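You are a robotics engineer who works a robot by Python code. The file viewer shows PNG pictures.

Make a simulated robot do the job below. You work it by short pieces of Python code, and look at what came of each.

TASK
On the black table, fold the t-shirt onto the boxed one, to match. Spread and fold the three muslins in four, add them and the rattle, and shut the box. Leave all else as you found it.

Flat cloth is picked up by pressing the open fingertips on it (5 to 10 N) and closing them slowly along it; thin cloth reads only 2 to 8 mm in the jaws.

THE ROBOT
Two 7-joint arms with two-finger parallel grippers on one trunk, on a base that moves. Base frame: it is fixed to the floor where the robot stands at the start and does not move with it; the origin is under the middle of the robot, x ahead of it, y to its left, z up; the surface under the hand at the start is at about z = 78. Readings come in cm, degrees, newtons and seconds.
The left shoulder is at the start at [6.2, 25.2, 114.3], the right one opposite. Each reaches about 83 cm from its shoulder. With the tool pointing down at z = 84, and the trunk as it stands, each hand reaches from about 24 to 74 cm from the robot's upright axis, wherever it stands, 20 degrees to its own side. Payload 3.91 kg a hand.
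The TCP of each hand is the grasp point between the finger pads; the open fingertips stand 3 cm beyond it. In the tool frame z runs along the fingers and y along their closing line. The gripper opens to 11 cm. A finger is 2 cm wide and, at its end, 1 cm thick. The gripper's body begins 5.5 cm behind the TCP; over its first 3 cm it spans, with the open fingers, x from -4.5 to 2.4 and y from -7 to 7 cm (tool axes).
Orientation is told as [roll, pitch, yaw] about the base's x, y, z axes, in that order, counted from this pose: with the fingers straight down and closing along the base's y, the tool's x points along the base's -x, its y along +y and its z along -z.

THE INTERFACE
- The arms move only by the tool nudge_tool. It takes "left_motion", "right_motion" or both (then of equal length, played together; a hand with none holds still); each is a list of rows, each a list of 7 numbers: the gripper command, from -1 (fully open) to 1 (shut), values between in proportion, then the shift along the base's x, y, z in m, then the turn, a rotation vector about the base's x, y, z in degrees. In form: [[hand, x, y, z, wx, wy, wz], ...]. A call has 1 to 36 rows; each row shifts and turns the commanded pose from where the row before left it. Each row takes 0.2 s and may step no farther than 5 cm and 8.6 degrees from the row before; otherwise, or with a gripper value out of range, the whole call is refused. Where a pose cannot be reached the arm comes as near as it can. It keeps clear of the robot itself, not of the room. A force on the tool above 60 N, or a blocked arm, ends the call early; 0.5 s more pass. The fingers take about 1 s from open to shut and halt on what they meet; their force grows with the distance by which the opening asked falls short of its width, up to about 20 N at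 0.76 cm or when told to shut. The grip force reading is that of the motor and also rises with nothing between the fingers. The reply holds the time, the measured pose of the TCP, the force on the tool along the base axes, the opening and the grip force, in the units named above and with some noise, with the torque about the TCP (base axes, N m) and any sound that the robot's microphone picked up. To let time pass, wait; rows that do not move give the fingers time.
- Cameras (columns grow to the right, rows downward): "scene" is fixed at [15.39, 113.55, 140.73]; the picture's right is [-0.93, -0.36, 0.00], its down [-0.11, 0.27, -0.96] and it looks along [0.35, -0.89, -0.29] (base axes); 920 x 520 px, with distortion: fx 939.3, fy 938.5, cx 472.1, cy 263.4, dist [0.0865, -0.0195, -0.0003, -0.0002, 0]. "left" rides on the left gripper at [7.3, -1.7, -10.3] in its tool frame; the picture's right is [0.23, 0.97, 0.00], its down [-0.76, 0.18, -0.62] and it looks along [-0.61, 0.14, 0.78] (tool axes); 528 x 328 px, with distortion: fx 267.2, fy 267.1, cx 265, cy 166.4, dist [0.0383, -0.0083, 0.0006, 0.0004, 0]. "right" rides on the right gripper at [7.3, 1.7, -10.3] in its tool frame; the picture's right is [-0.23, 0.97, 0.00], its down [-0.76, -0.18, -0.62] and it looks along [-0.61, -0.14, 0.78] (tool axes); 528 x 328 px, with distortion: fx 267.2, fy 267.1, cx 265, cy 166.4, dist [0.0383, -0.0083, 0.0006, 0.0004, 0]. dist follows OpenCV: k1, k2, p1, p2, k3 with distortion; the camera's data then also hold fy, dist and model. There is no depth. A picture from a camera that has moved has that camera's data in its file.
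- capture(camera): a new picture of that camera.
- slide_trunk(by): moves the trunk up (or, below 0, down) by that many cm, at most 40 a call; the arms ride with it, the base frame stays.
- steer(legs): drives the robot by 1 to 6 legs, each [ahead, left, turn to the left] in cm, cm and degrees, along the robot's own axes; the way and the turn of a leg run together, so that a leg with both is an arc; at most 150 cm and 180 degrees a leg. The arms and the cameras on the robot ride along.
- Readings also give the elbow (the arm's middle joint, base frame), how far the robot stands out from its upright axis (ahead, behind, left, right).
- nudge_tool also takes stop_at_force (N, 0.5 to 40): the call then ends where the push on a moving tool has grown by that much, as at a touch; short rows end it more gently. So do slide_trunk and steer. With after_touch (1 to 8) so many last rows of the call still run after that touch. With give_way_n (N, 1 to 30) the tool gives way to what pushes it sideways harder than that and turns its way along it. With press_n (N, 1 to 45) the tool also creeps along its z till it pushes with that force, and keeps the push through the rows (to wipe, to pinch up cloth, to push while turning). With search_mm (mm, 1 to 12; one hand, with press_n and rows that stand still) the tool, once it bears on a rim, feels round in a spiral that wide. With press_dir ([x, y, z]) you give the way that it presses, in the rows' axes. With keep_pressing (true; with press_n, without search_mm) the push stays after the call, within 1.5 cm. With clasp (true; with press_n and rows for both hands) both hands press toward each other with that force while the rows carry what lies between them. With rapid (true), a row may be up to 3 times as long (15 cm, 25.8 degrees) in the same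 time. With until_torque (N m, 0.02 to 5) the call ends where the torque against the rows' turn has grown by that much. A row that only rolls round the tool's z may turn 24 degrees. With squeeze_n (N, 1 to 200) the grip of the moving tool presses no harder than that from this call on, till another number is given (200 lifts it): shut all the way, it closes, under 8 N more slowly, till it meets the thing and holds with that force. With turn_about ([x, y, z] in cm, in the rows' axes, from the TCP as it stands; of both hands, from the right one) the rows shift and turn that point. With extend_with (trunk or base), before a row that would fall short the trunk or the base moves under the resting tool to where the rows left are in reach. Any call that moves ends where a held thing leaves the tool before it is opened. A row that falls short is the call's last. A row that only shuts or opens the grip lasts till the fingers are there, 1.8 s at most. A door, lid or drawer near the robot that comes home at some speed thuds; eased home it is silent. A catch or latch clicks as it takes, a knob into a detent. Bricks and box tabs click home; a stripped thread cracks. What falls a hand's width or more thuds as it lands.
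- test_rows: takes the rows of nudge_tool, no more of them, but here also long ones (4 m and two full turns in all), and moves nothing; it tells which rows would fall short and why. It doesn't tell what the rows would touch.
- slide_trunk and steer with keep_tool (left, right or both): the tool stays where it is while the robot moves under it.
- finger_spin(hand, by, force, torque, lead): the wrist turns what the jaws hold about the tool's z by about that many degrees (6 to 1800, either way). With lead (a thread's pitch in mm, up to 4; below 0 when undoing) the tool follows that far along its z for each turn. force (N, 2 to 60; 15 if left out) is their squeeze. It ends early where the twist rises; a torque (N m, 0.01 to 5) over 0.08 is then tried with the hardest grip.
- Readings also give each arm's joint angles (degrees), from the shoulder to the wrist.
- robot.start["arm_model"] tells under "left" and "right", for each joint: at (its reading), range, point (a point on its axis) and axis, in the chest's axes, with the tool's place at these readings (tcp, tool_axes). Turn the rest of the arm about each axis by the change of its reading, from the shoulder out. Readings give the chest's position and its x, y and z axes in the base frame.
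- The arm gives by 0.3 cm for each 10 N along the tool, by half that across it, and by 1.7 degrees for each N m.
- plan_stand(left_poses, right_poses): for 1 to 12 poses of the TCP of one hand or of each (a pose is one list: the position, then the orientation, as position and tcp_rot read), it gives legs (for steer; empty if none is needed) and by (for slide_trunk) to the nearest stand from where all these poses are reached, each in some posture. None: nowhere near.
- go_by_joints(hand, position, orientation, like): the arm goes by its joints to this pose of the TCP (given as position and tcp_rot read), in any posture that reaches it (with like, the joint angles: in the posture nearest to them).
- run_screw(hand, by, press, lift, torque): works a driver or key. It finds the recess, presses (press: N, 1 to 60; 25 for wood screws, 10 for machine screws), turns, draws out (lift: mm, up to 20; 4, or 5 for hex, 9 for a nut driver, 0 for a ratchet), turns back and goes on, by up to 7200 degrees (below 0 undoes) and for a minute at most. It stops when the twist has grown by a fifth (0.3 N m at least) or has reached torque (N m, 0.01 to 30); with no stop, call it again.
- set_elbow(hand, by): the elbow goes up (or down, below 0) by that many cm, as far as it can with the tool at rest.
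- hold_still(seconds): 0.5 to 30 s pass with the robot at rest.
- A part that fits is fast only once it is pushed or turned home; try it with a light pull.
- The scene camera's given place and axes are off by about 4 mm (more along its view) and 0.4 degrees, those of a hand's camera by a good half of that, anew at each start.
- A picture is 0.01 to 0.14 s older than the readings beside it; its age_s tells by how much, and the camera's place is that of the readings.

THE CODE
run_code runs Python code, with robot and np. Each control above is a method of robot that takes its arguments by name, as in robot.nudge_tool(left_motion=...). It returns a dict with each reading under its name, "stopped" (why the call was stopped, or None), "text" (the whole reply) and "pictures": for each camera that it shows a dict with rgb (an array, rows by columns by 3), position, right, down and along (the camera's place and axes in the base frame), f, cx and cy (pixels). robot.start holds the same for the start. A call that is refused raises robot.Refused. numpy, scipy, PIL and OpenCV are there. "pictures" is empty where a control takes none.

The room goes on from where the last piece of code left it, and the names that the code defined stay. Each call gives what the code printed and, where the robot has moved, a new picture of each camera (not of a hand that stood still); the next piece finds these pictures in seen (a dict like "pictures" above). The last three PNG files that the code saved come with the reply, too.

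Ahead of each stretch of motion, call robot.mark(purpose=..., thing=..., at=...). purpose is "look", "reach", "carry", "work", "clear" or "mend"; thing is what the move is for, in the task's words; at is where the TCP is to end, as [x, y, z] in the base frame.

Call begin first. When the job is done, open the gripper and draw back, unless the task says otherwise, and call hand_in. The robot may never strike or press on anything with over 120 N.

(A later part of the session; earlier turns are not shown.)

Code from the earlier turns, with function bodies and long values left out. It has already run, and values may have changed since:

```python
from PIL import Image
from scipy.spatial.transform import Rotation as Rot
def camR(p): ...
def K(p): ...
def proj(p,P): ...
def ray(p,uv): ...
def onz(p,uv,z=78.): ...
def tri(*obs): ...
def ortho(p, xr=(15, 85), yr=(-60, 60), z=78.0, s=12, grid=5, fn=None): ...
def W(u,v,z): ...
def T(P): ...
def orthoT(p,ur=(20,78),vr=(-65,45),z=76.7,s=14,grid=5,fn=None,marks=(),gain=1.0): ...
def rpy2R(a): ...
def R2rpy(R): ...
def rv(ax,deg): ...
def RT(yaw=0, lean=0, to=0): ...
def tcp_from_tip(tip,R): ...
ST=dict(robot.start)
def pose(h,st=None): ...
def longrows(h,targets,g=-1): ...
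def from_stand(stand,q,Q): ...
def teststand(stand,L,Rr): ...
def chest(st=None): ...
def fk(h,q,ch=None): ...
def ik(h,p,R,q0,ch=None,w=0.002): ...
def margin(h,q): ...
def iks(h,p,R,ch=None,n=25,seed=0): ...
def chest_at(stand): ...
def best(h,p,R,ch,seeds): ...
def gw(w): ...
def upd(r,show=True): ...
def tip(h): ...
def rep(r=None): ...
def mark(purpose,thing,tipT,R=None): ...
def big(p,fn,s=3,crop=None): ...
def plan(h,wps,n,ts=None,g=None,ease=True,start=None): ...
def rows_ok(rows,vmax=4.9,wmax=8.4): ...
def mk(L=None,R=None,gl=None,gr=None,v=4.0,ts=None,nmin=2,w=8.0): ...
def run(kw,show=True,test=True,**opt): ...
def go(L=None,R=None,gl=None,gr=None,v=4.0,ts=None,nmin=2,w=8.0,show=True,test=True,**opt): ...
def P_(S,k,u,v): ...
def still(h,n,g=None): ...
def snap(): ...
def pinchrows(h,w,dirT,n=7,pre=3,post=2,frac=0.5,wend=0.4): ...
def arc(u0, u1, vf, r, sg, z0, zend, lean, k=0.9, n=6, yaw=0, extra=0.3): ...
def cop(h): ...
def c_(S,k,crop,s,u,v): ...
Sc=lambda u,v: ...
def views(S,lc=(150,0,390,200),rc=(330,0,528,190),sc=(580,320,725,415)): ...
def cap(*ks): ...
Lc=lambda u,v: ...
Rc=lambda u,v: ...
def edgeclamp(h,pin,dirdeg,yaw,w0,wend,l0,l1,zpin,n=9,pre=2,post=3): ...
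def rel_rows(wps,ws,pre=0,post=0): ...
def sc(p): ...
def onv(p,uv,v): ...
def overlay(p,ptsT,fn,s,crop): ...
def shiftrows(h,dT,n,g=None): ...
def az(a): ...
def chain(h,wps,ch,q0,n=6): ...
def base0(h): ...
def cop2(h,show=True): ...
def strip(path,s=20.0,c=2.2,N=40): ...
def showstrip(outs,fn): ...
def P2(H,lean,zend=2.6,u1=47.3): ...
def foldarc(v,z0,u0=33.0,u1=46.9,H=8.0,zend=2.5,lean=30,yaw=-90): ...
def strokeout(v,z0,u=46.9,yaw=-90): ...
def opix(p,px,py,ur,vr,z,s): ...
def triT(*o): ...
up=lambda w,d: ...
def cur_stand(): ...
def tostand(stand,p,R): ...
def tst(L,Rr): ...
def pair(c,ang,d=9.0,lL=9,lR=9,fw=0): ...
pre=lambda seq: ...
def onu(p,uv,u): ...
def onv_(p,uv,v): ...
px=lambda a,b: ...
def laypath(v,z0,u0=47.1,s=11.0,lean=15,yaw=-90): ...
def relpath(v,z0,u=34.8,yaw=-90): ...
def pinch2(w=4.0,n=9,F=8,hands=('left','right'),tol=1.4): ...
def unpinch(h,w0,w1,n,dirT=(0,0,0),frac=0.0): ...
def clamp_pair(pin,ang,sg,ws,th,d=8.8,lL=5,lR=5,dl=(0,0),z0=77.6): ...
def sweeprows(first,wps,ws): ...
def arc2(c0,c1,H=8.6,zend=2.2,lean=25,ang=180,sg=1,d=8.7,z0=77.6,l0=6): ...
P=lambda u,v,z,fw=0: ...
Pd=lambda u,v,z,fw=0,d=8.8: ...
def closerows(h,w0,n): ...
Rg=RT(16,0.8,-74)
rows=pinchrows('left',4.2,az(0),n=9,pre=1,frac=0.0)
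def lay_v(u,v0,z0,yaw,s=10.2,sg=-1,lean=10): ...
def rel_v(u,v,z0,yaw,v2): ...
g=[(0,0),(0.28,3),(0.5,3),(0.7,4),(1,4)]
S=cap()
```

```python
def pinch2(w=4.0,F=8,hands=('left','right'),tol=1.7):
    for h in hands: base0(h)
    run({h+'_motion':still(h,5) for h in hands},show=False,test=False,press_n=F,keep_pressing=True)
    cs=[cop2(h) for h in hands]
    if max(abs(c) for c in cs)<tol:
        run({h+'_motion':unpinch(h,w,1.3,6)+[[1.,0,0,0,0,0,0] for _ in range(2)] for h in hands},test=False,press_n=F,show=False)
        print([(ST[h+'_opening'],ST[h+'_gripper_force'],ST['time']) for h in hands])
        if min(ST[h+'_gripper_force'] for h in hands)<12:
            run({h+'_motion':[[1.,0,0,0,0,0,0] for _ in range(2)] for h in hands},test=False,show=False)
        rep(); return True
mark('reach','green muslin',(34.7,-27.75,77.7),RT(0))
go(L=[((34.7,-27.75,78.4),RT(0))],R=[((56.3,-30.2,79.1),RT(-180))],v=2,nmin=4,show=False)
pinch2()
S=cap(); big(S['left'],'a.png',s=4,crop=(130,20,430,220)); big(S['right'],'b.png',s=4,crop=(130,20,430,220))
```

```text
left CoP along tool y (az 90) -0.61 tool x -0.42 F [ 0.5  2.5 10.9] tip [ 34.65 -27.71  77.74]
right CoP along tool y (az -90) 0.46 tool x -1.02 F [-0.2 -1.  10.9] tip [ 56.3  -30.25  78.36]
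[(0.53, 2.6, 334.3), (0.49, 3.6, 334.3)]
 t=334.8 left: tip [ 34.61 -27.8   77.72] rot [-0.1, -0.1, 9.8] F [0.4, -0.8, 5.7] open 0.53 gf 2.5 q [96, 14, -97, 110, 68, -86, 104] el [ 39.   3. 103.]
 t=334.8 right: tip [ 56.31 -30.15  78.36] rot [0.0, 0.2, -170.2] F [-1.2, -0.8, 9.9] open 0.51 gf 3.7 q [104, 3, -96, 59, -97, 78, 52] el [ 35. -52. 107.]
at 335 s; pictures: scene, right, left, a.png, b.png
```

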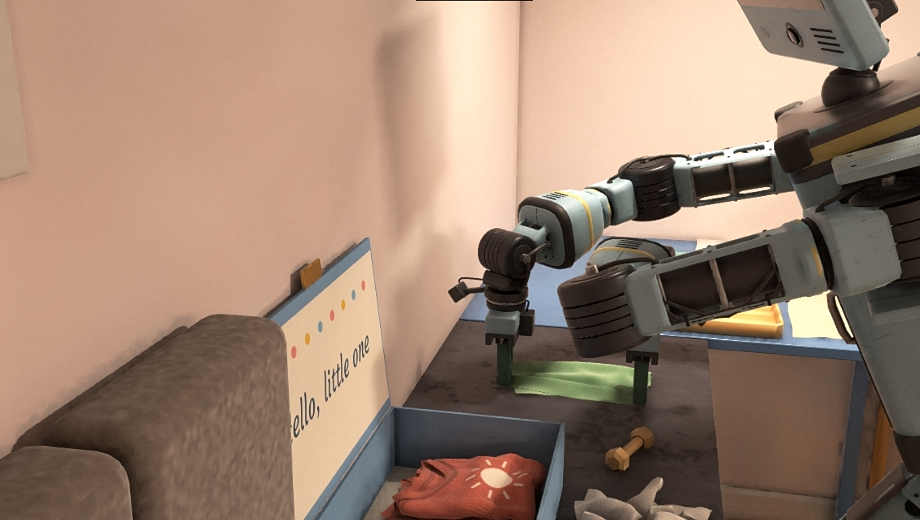

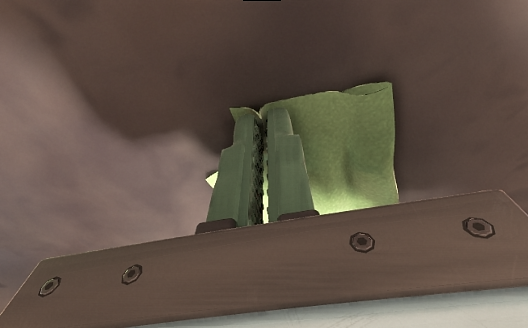

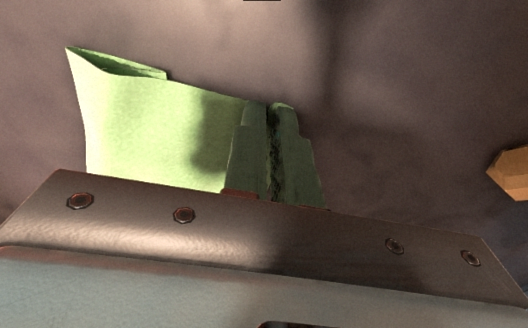

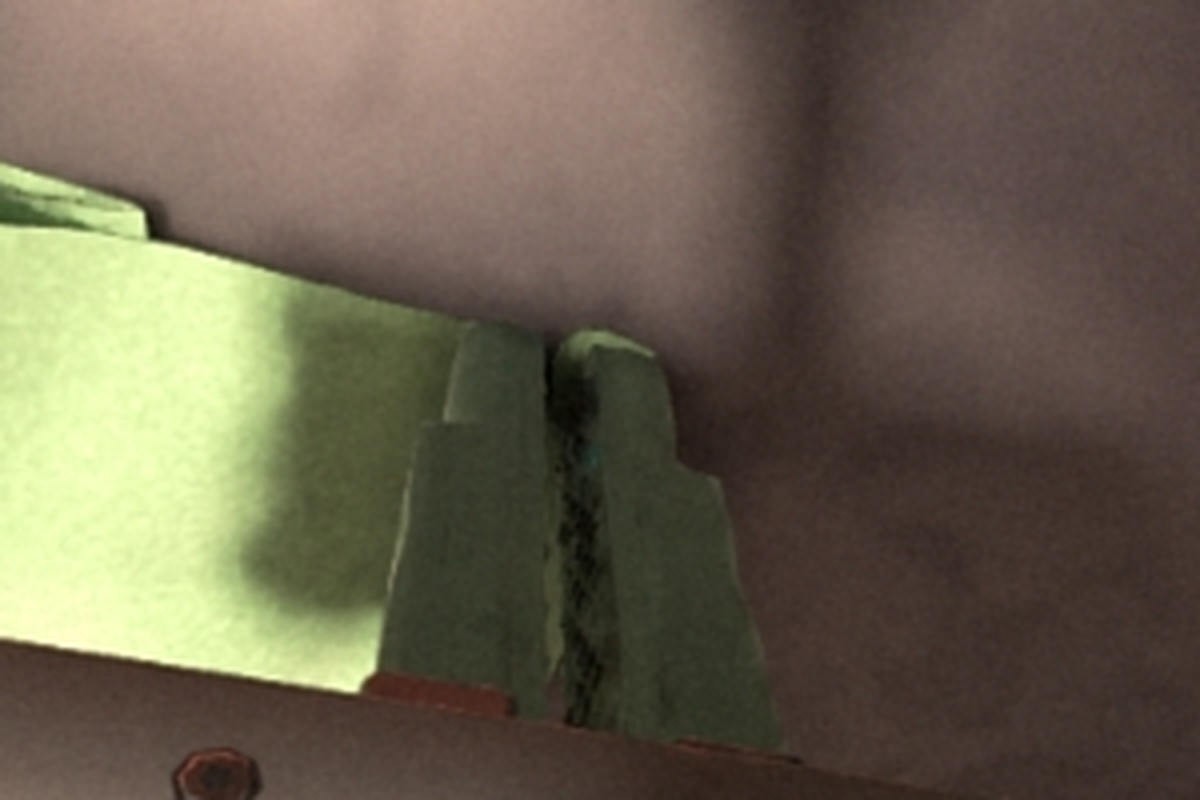

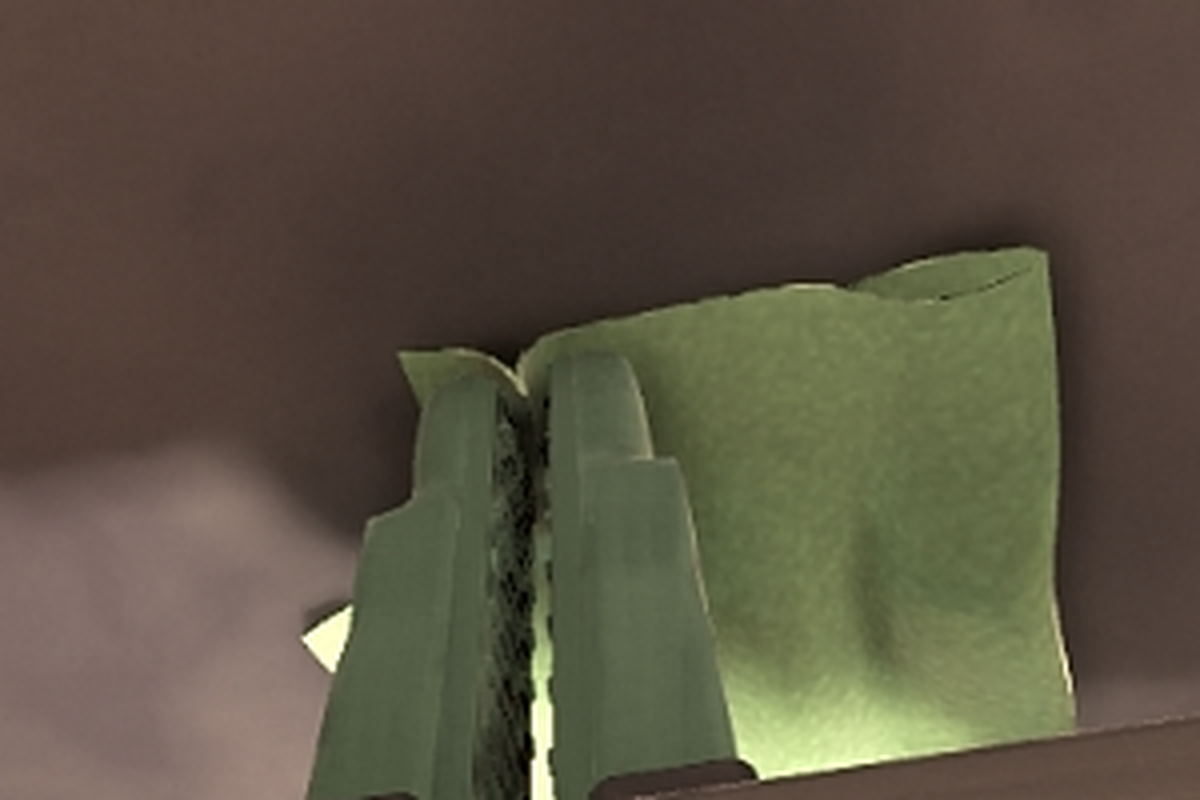

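```python
def unload(hands=('left','right')):
    run({h+'_motion':[[1.,0,0,0.002,0,0,0],[1.,0,0,0.0015,0,0,0]]+[[1.,0,0,0,0,0,0] for _ in range(2)] for h in hands},test=False,show=False)
    print([(ST[h+'_opening'],ST[h+'_gripper_force'],tip(h)[2].round(2),ST['time']) for h in hands])
unload()
mark('work','green muslin',(34.2,-20.5,99.5),RT(0))
go(L=[((34.5,-27,86),RT(0)),((34.2,-24.5,96),RT(0)),((34.2,-21,100),RT(0))],R=[((56.2,-28.2,86.6),RT(-180)),((56,-24.7,96.6),RT(-180)),((56,-21,100.6),RT(-180))],v=3.0)
S=cap(); big(S['left'],'a.png',s=5,crop=(170,0,370,160)); big(S['right'],'b.png',s=5,crop=(170,0,370,160)); big(S['scene'],'c.png',s=5,crop=(460,220,700,440))
```

```text
[(0.17, 20.1, np.float64(77.78), 336.0), (0.2, 20.3, np.float64(78.38), 336.0)]
  > left joints allow a turn about the tool's z of: [280.0, -80.0]
  > right joints allow a turn about the tool's z of: [120.0, -220.0]
 t=338.7 left: tip [ 34.19 -21.11  99.96] rot [0.0, 0.0, 10.0] F [0.2, -0.1, -0.4] open 0.17 gf 20.0 q [118, 24, -78, 125, 100, -100, 108] el [ 41.   9. 116.]
 t=338.7 right: tip [ 56.  -21.  100.5] rot [0.1, 0.1, -170.1] F [-1.1, 0.1, -0.6] open 0.2 gf 19.7 q [123, -10, -86, 49, -87, 97, 54] el [ 35. -44. 119.]
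at 339 s; pictures: scene, right, left, a.png, b.png, c.png
```

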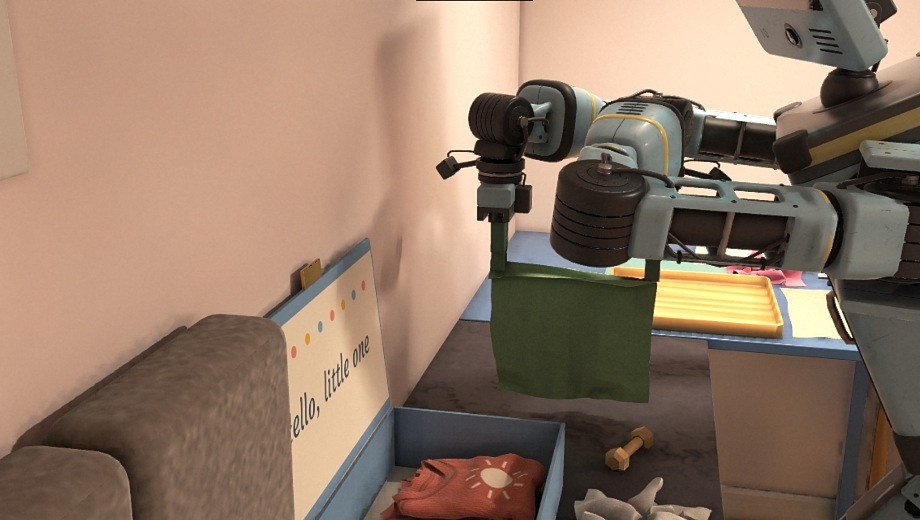

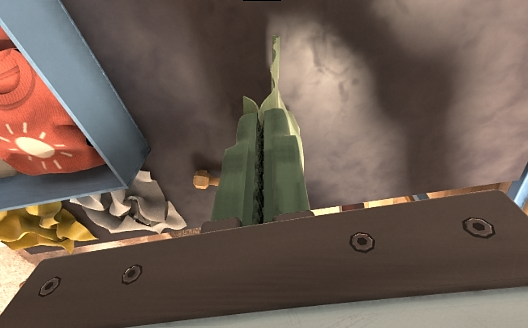

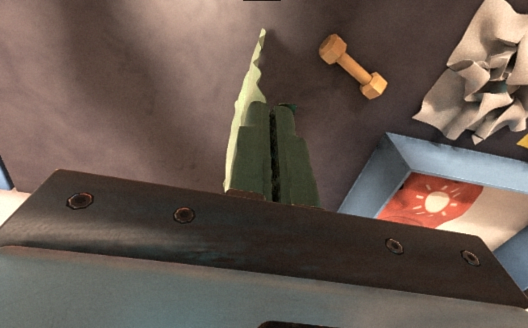

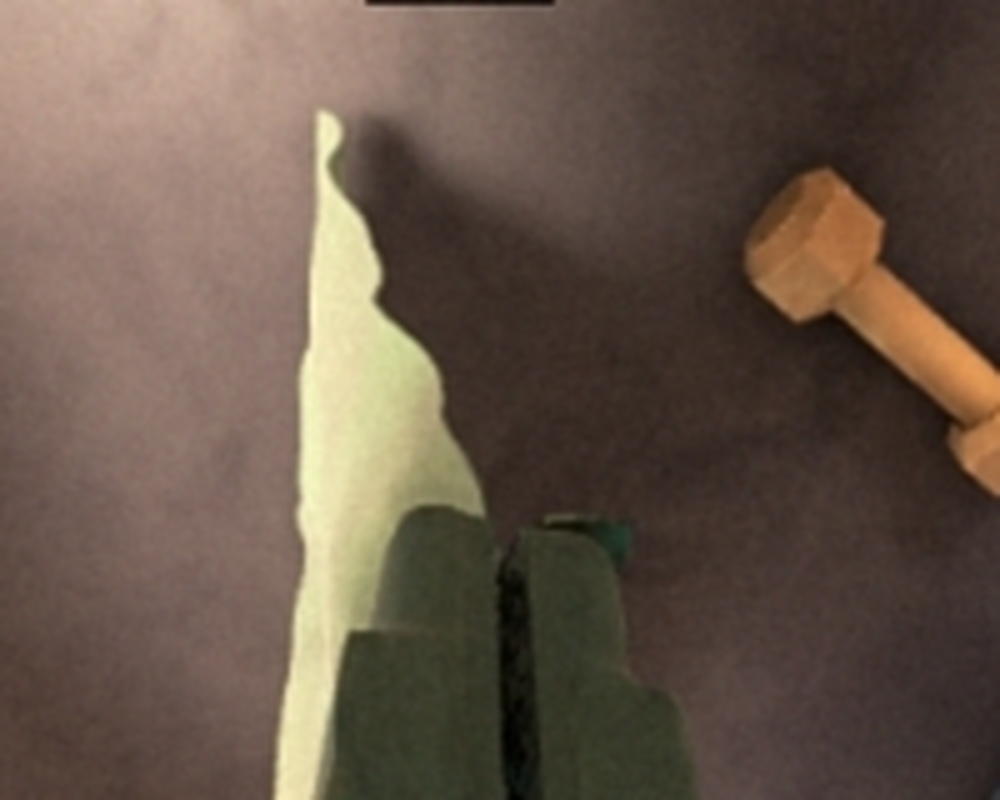

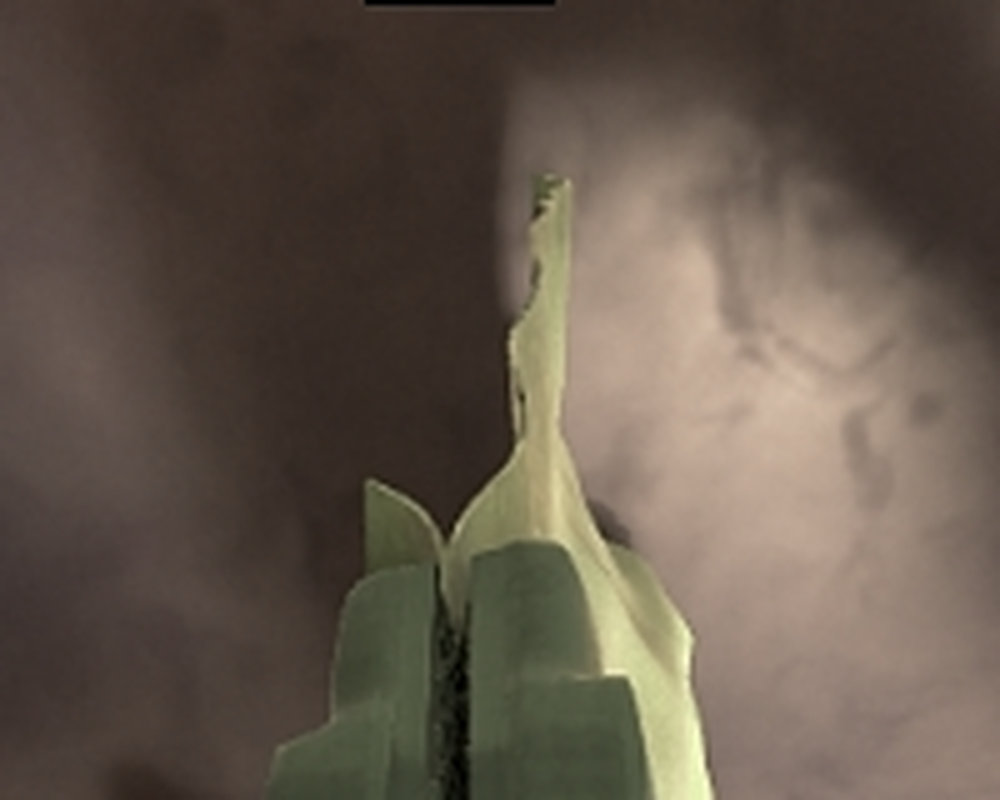

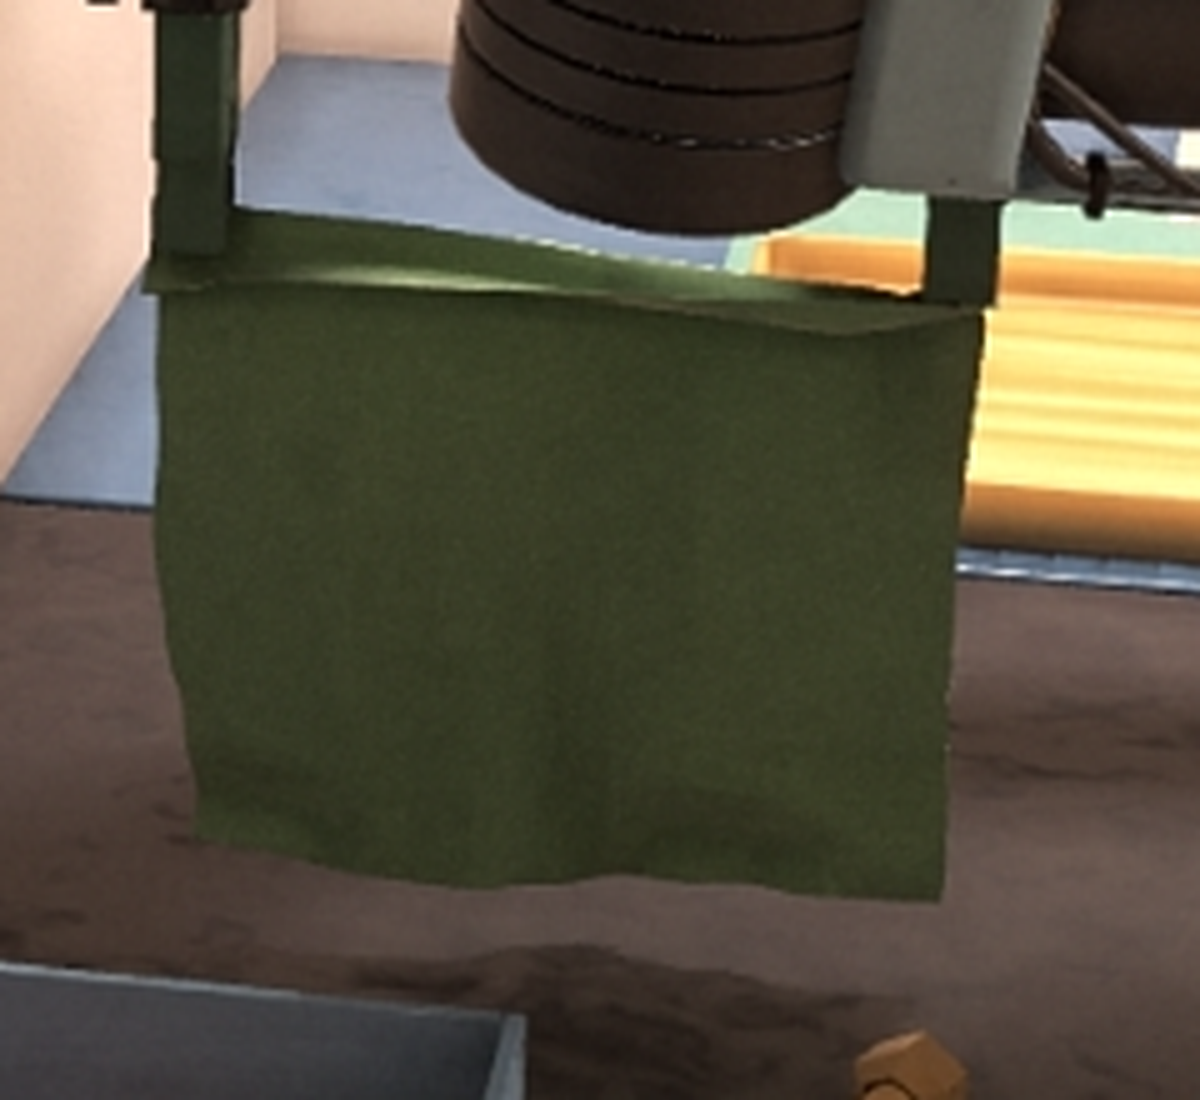

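```python
P=cap()
big(P['scene'],'s.png',2); big(P['left'],'l.png',2); big(P['right'],'r.png',2)
rep()
```

```text
 t=338.7 left: tip [ 34.19 -21.11  99.96] rot [0.0, 0.0, 10.0] F [0.2, -0.1, -0.4] open 0.17 gf 20.0 q [118, 24, -78, 125, 100, -100, 108] el [ 41.   9. 116.]
 t=338.7 right: tip [ 56.  -21.  100.5] rot [0.1, 0.1, -170.1] F [-1.1, 0.1, -0.6] open 0.2 gf 19.7 q [123, -10, -86, 49, -87, 97, 54] el [ 35. -44. 119.]
at 341 s; pictures: s.png, l.png, r.png
```

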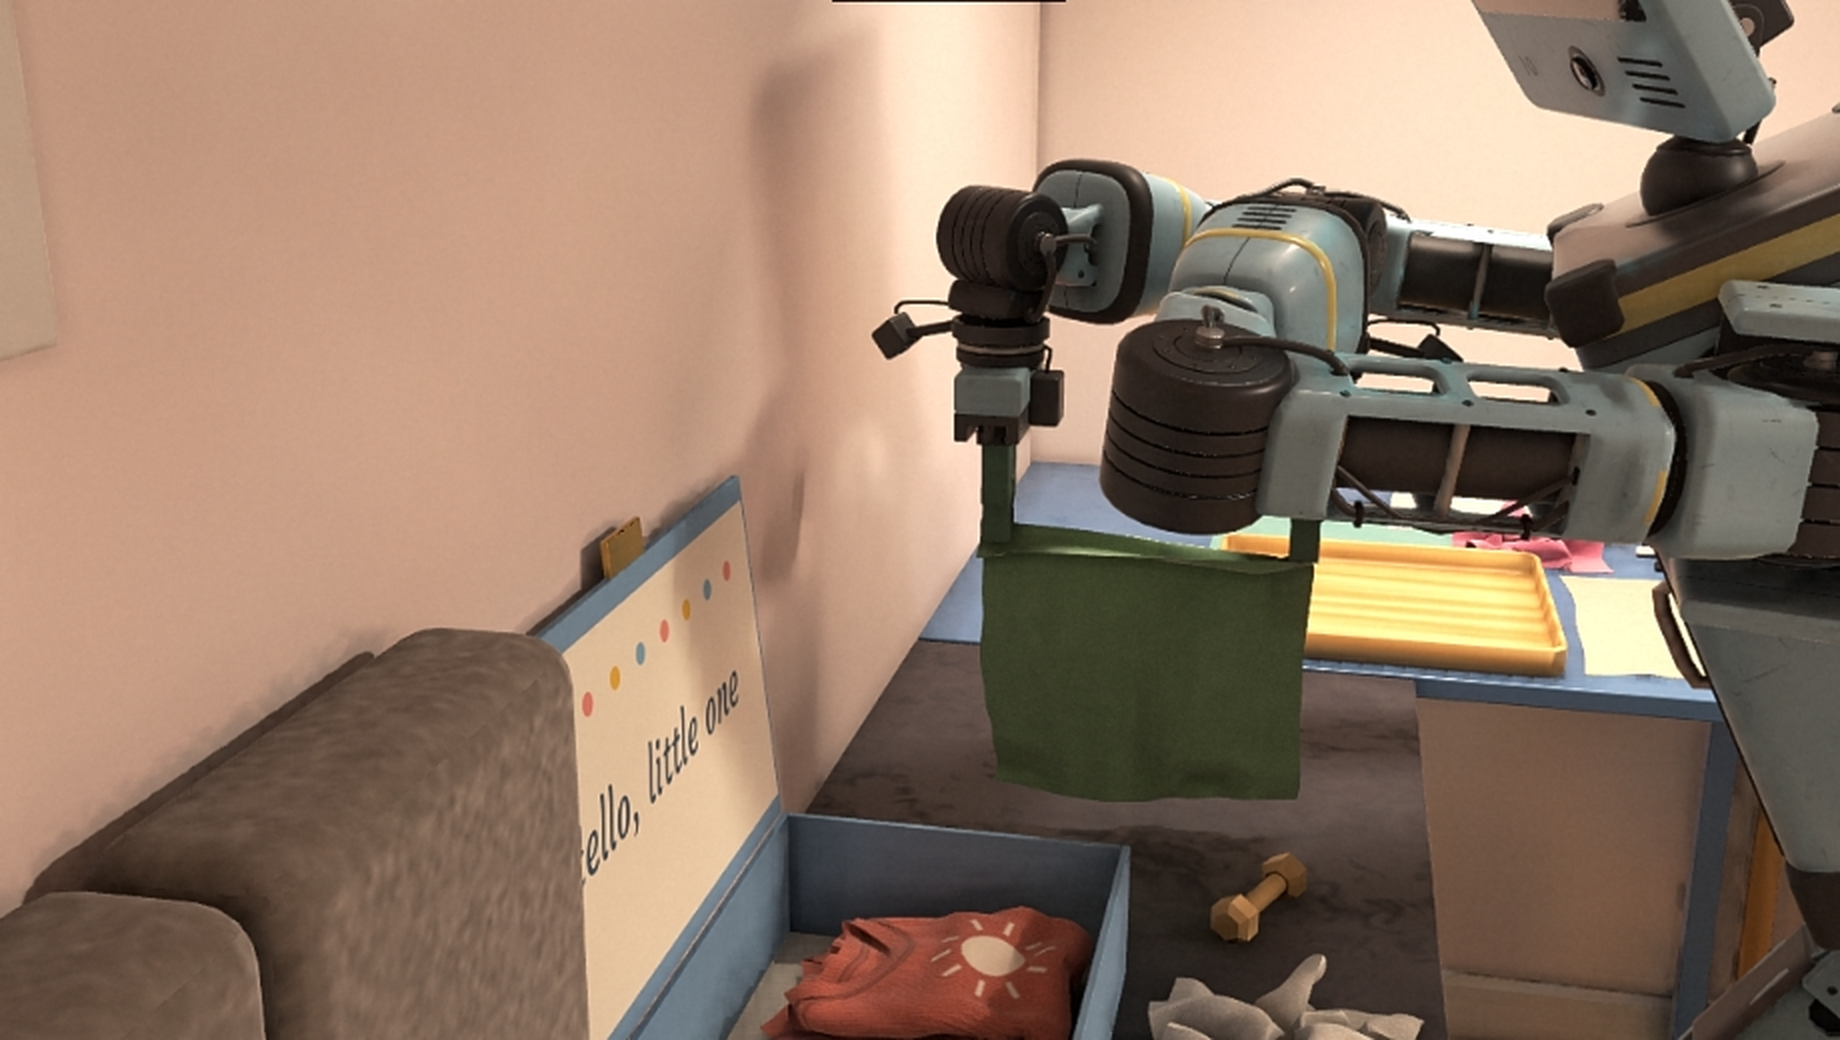

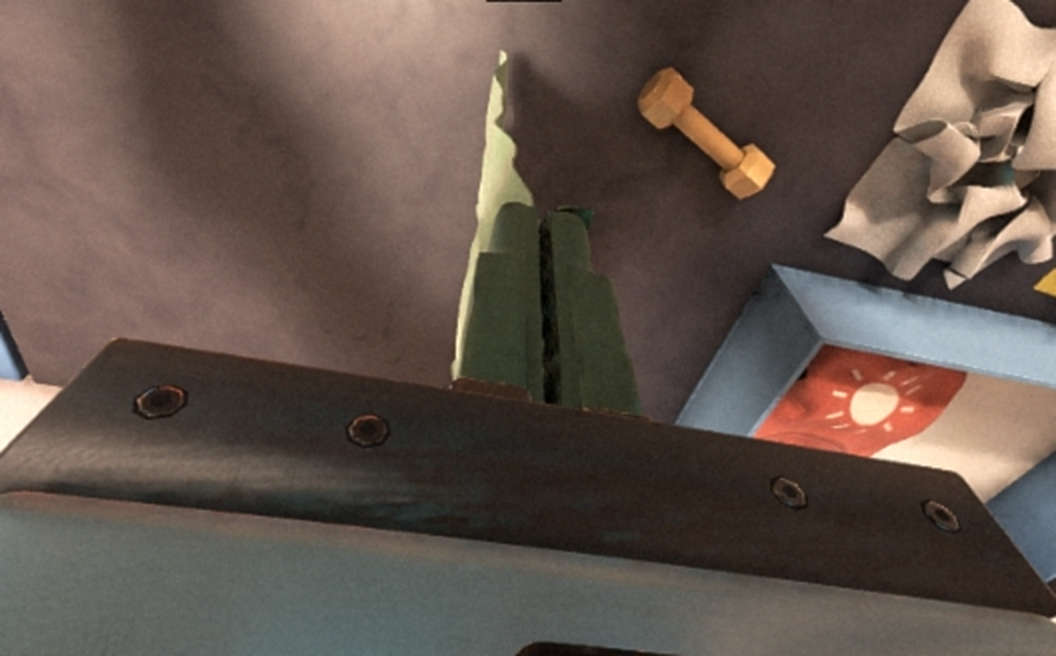

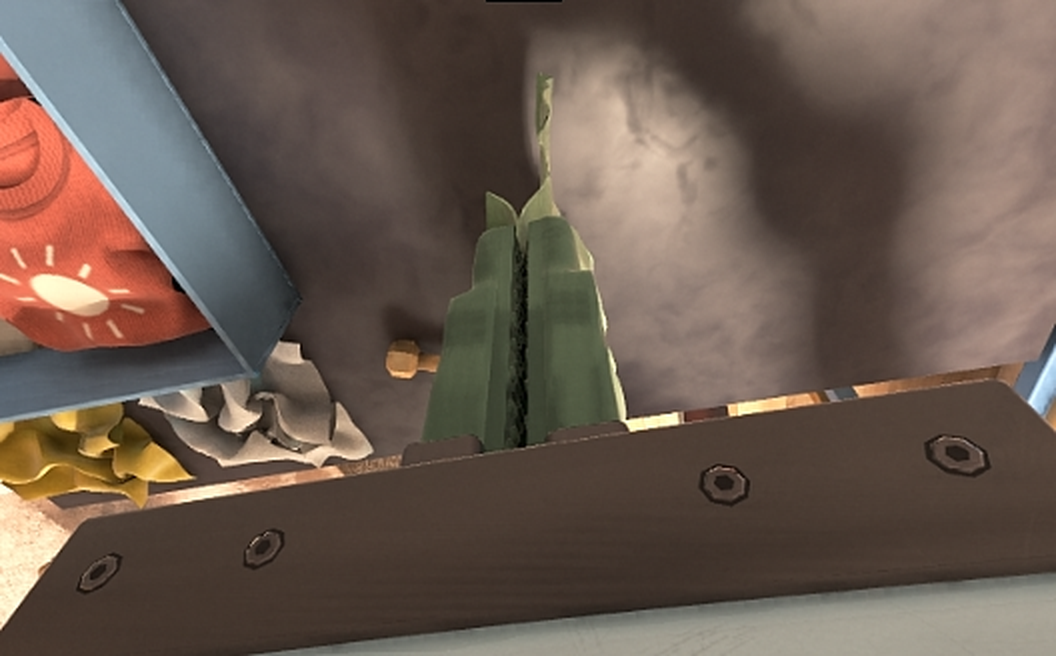

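```python
S=sc(P['scene'])
for px in [(997,780),(1130,800),(1298,795),(983,560),(1312,568)]:
    print(px,onv_(S,(px[0]/2,px[1]/2),-21.5).round(1))
z0=77.6
path=[(-22.3,20.0,0),(-29.5,12.3,3),(-36.5,6.0,6),(-39.5,3.6,8)]
L=[((34.2,v,z0+h),RT(0,l,90)) for v,h,l in path]
Rr=[((56.0,v,z0+h+0.6),RT(-180,l,90)) for v,h,l in path]
print(tst(L,Rr))
```

```text
(997, 780) [ 56.  -21.5  80.3]
(1130, 800) [ 45.8 -21.5  79.6]
(1298, 795) [ 33.4 -21.5  81.2]
(983, 560) [ 57.2 -21.5  98. ]
(1312, 568) [ 33.4 -21.5  98.9]
every row is in reach
at 341 s; pictures: scene
```

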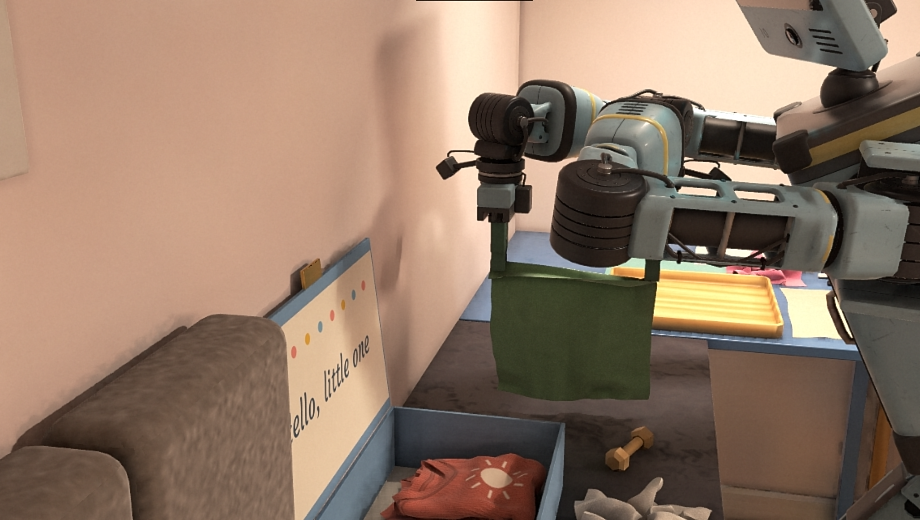

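```python
mark('work','green muslin',L[-1][0],L[-1][1])
go(L=L,R=Rr,v=2.6)
P=cap()
big(P['scene'],'s.png',3,(380,200,760,500))
a=orthoT(P['left'],(25,63),(-50,-12),77.7,18); b=orthoT(P['right'],(25,63),(-50,-12),77.7+0.6,18)
Image.fromarray(np.hstack([a,b])).save('o.png')
orthoT(sc(P['scene']),(25,63),(-50,-12),77.7,18,fn='os.png')
```

```text
> left joints allow a turn about the tool's z of: [270.0, -70.0]
  > right joints allow a turn about the tool's z of: [130.0, -210.0]
 t=344.5 left: tip [ 34.2  -39.42  81.2 ] rot [7.8, 0.3, 10.0] F [-0.3, 0.0, -0.2] open 0.17 gf 20.0 q [103, -12, -97, 83, 80, -92, 102] el [ 38. -12. 107.]
 t=344.5 right: tip [ 56.04 -39.47  81.76] rot [-7.7, -0.1, -169.6] F [-0.6, 0.4, -0.6] open 0.2 gf 20.1 q [104, 22, -90, 74, -94, 77, 45] el [ 33. -62. 108.]
at 344 s; pictures: scene, right, left, s.png, o.png, os.png
```

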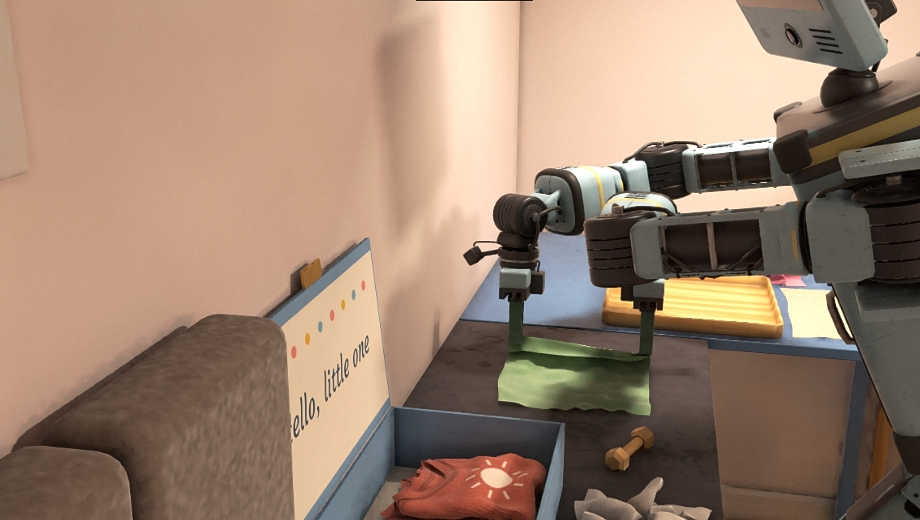

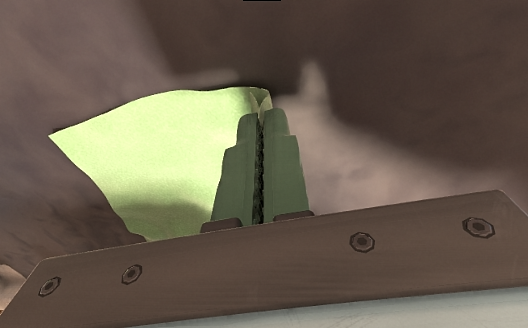

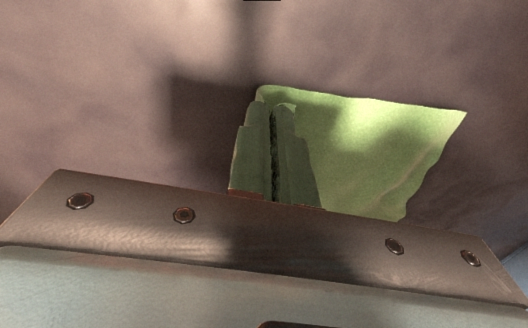

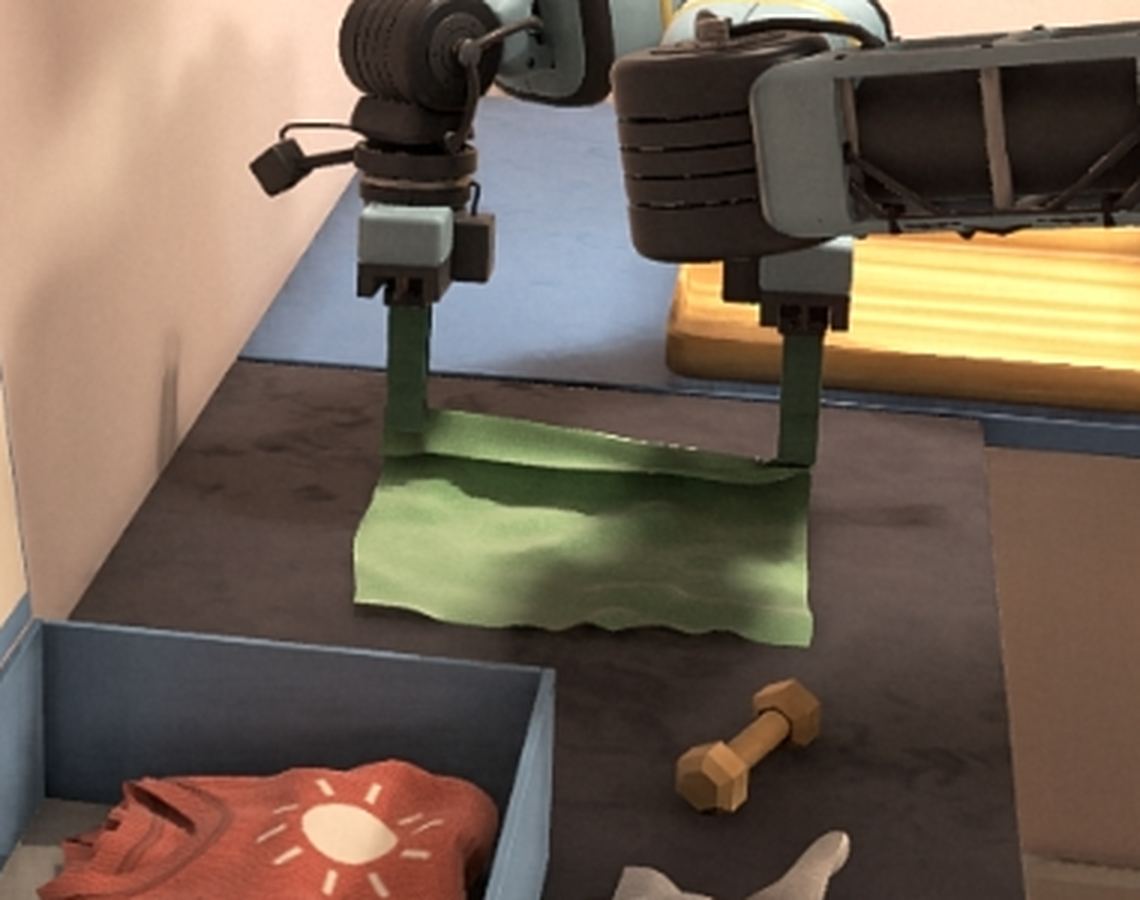

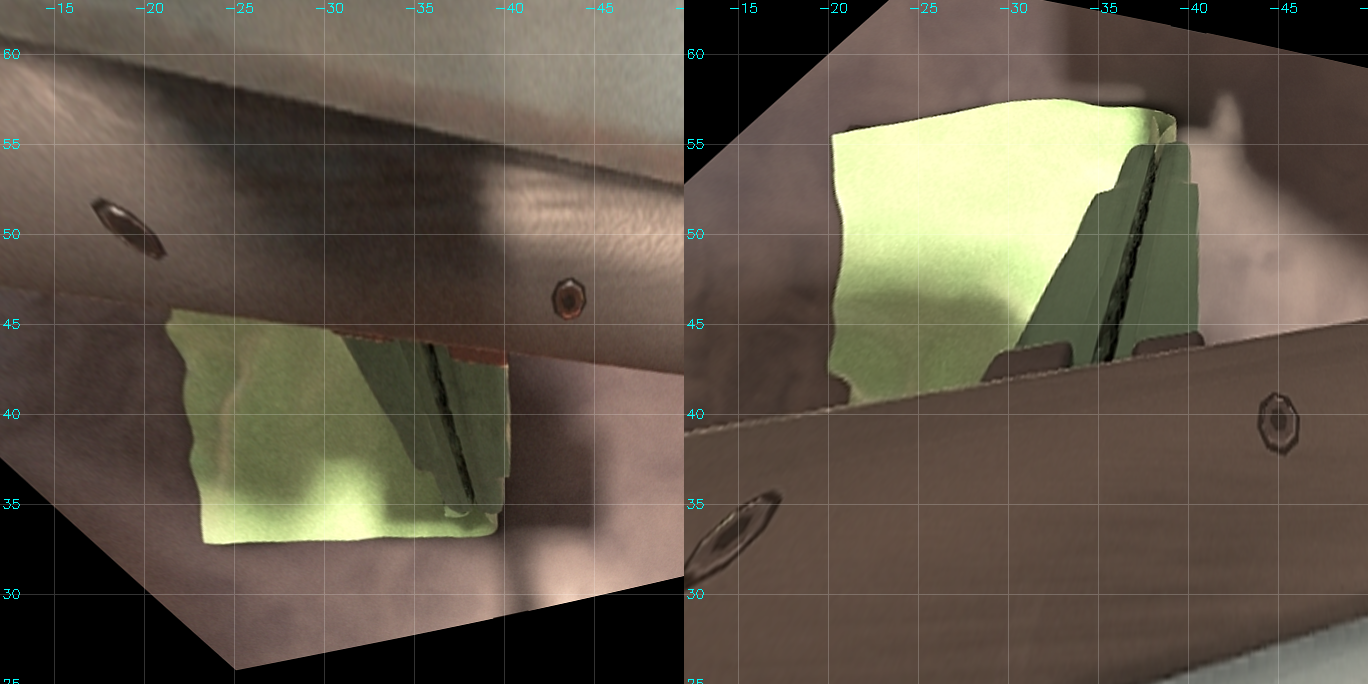

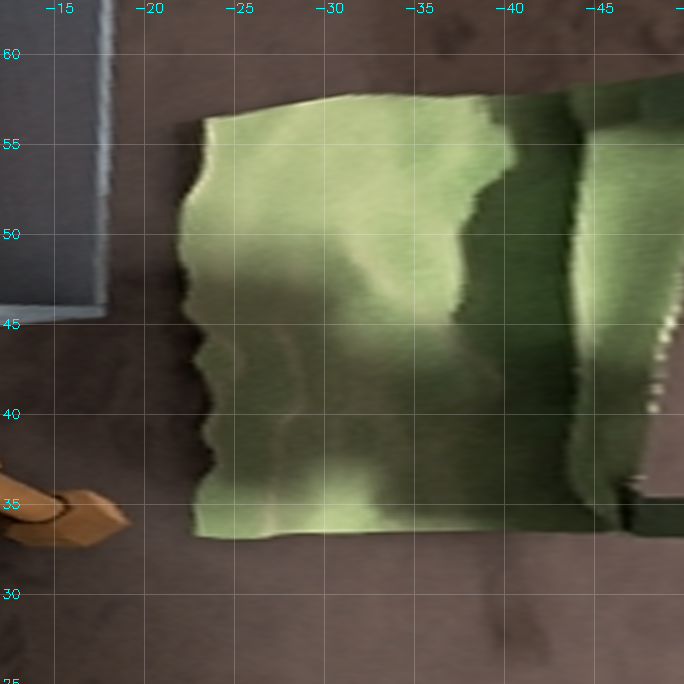

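```python
S=sc(P['scene'])
print(triT((S,(498.3,401)),(P['right'],(47.5,136))))
print(triT((S,(650.3,415)),(P['left'],(466,111))))
big(P['left'],'l.png',8,(210,70,340,170)); big(P['right'],'r.png',8,(200,70,330,170))
a=Image.fromarray(P['scene']['rgb']).crop((490,320,670,425)).resize((1620,945),Image.LANCZOS); a.save('s.png')
```

```text
(array([ 55.78, -20.89,  78.82]), array([0.09, 0.09]))
(array([ 32.94, -23.25,  77.53]), array([0.12, 0.12]))
at 344 s; pictures: l.png, r.png, s.png
```

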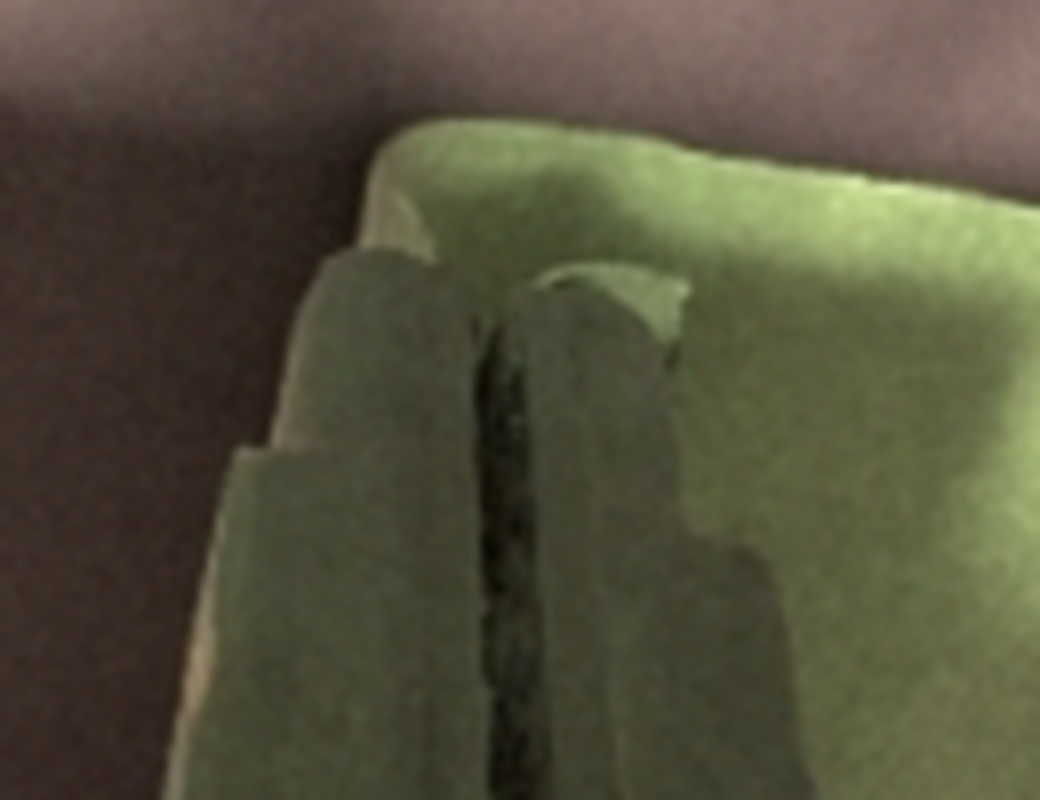

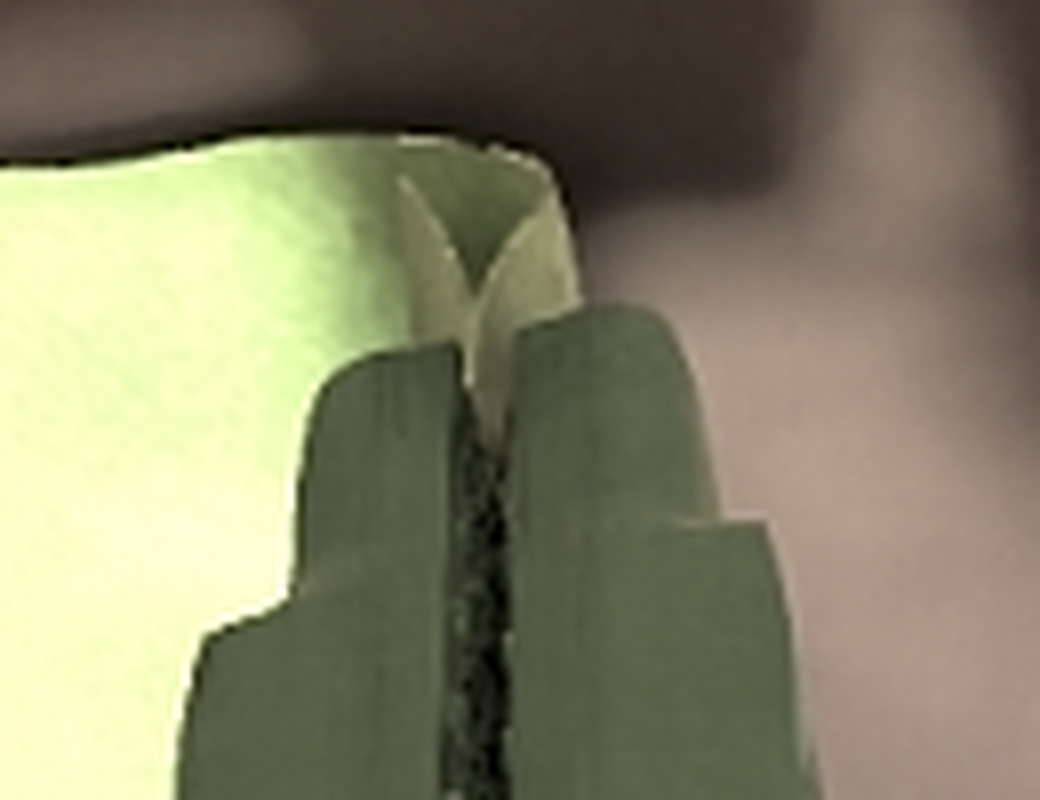

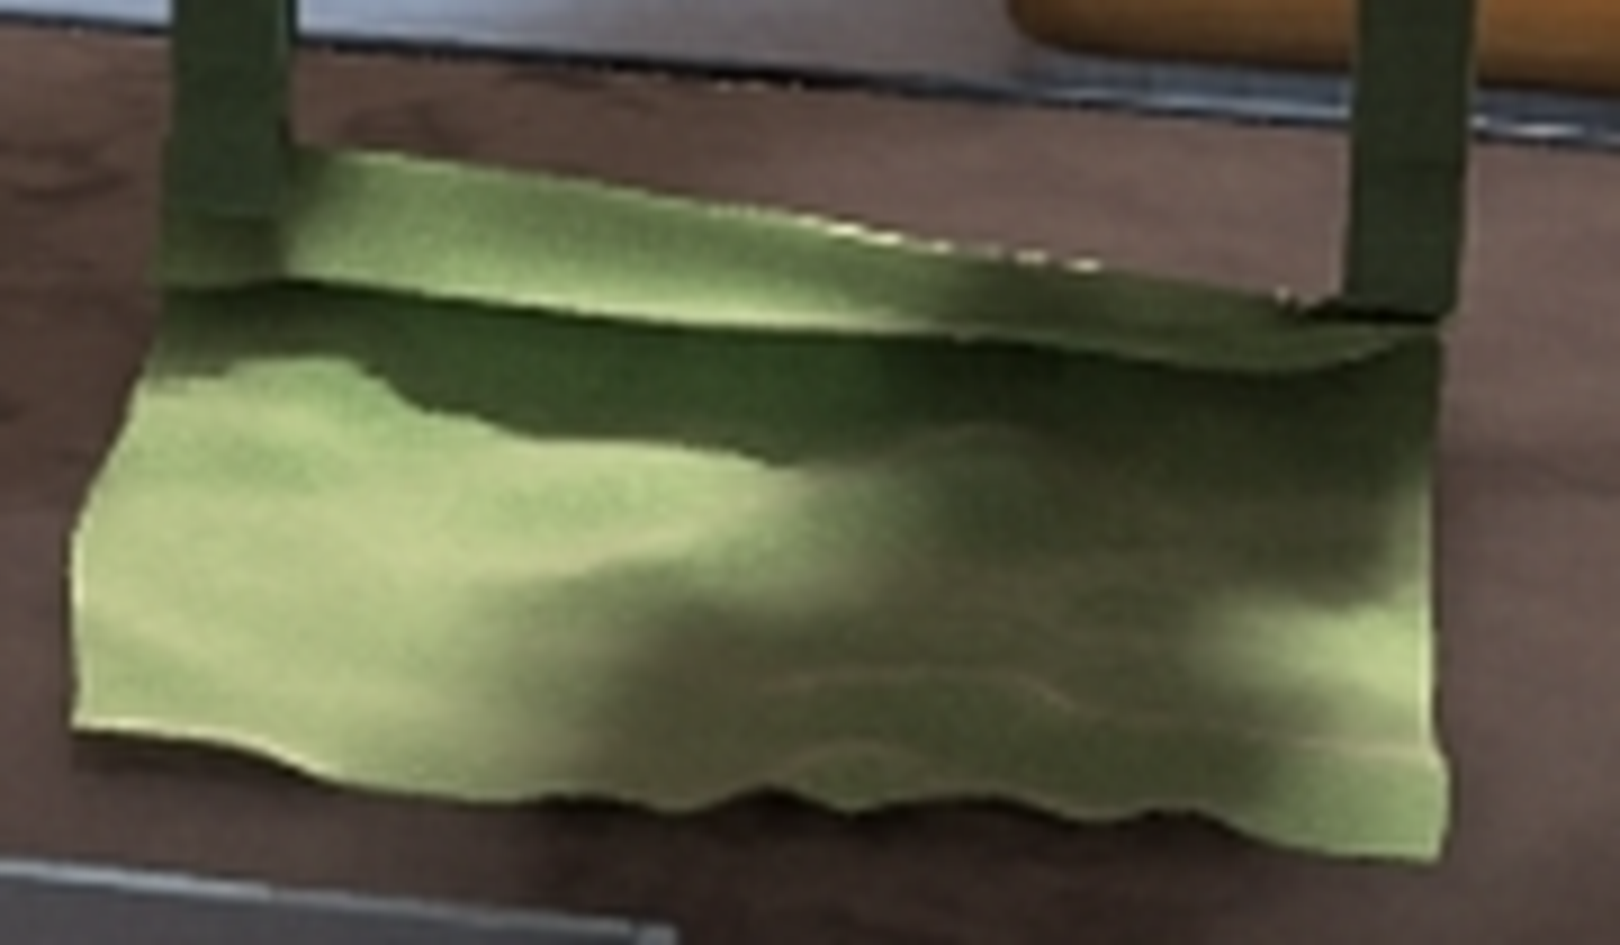

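```python
fr=[(0.10,5.4,6),(0.32,7.2,0),(0.62,6.4,-8),(0.87,3.9,-8),(1.0,1.3,0)]
a0=np.array([34.2,-39.4]); a1=np.array([33.9,-29.7]); b0=np.array([56.0,-39.45]); b1=np.array([55.5,-26.5])
L=[((*(a0+(a1-a0)*f),z0+h),RT(8*f,l,90+8*f)) for f,h,l in fr]
Rr=[((*(b0+(b1-b0)*f),z0+0.6+h*1.06),RT(-180+8*f,l,90+8*f)) for f,h,l in fr]
mark('work','green muslin',L[-1][0],L[-1][1])
go(L=L,R=Rr,v=2.0)
def look(ur=(25,63),vr=(-50,-12),z=77.7,s=18,crop=(420,280,720,470)):
    global P
    P=cap()
    big(P['scene'],'s.png',5,crop)
    a=orthoT(P['left'],ur,vr,z,s); b=orthoT(P['right'],ur,vr,z+0.6,s)
    Image.fromarray(np.hstack([a,b])).save('o.png')
look()
```

```text
> left joints allow a turn about the tool's z of: [290.0, -70.0]
  > right joints allow a turn about the tool's z of: [130.0, -210.0]
 t=347.9 left: tip [ 33.87 -29.79  78.92] rot [0.0, 0.1, 17.9] F [-0.5, 0.1, 0.0] open 0.17 gf 20.4 q [100, 10, -99, 109, 72, -84, 115] el [ 40.   0. 105.]
 t=347.9 right: tip [ 55.47 -26.55  79.59] rot [0.0, -0.1, -162.1] F [-0.4, 0.0, 0.3] open 0.2 gf 19.8 q [104, -1, -94, 58, -98, 80, 46] el [ 35. -49. 107.]
at 348 s; pictures: scene, right, left, s.png, o.png
```

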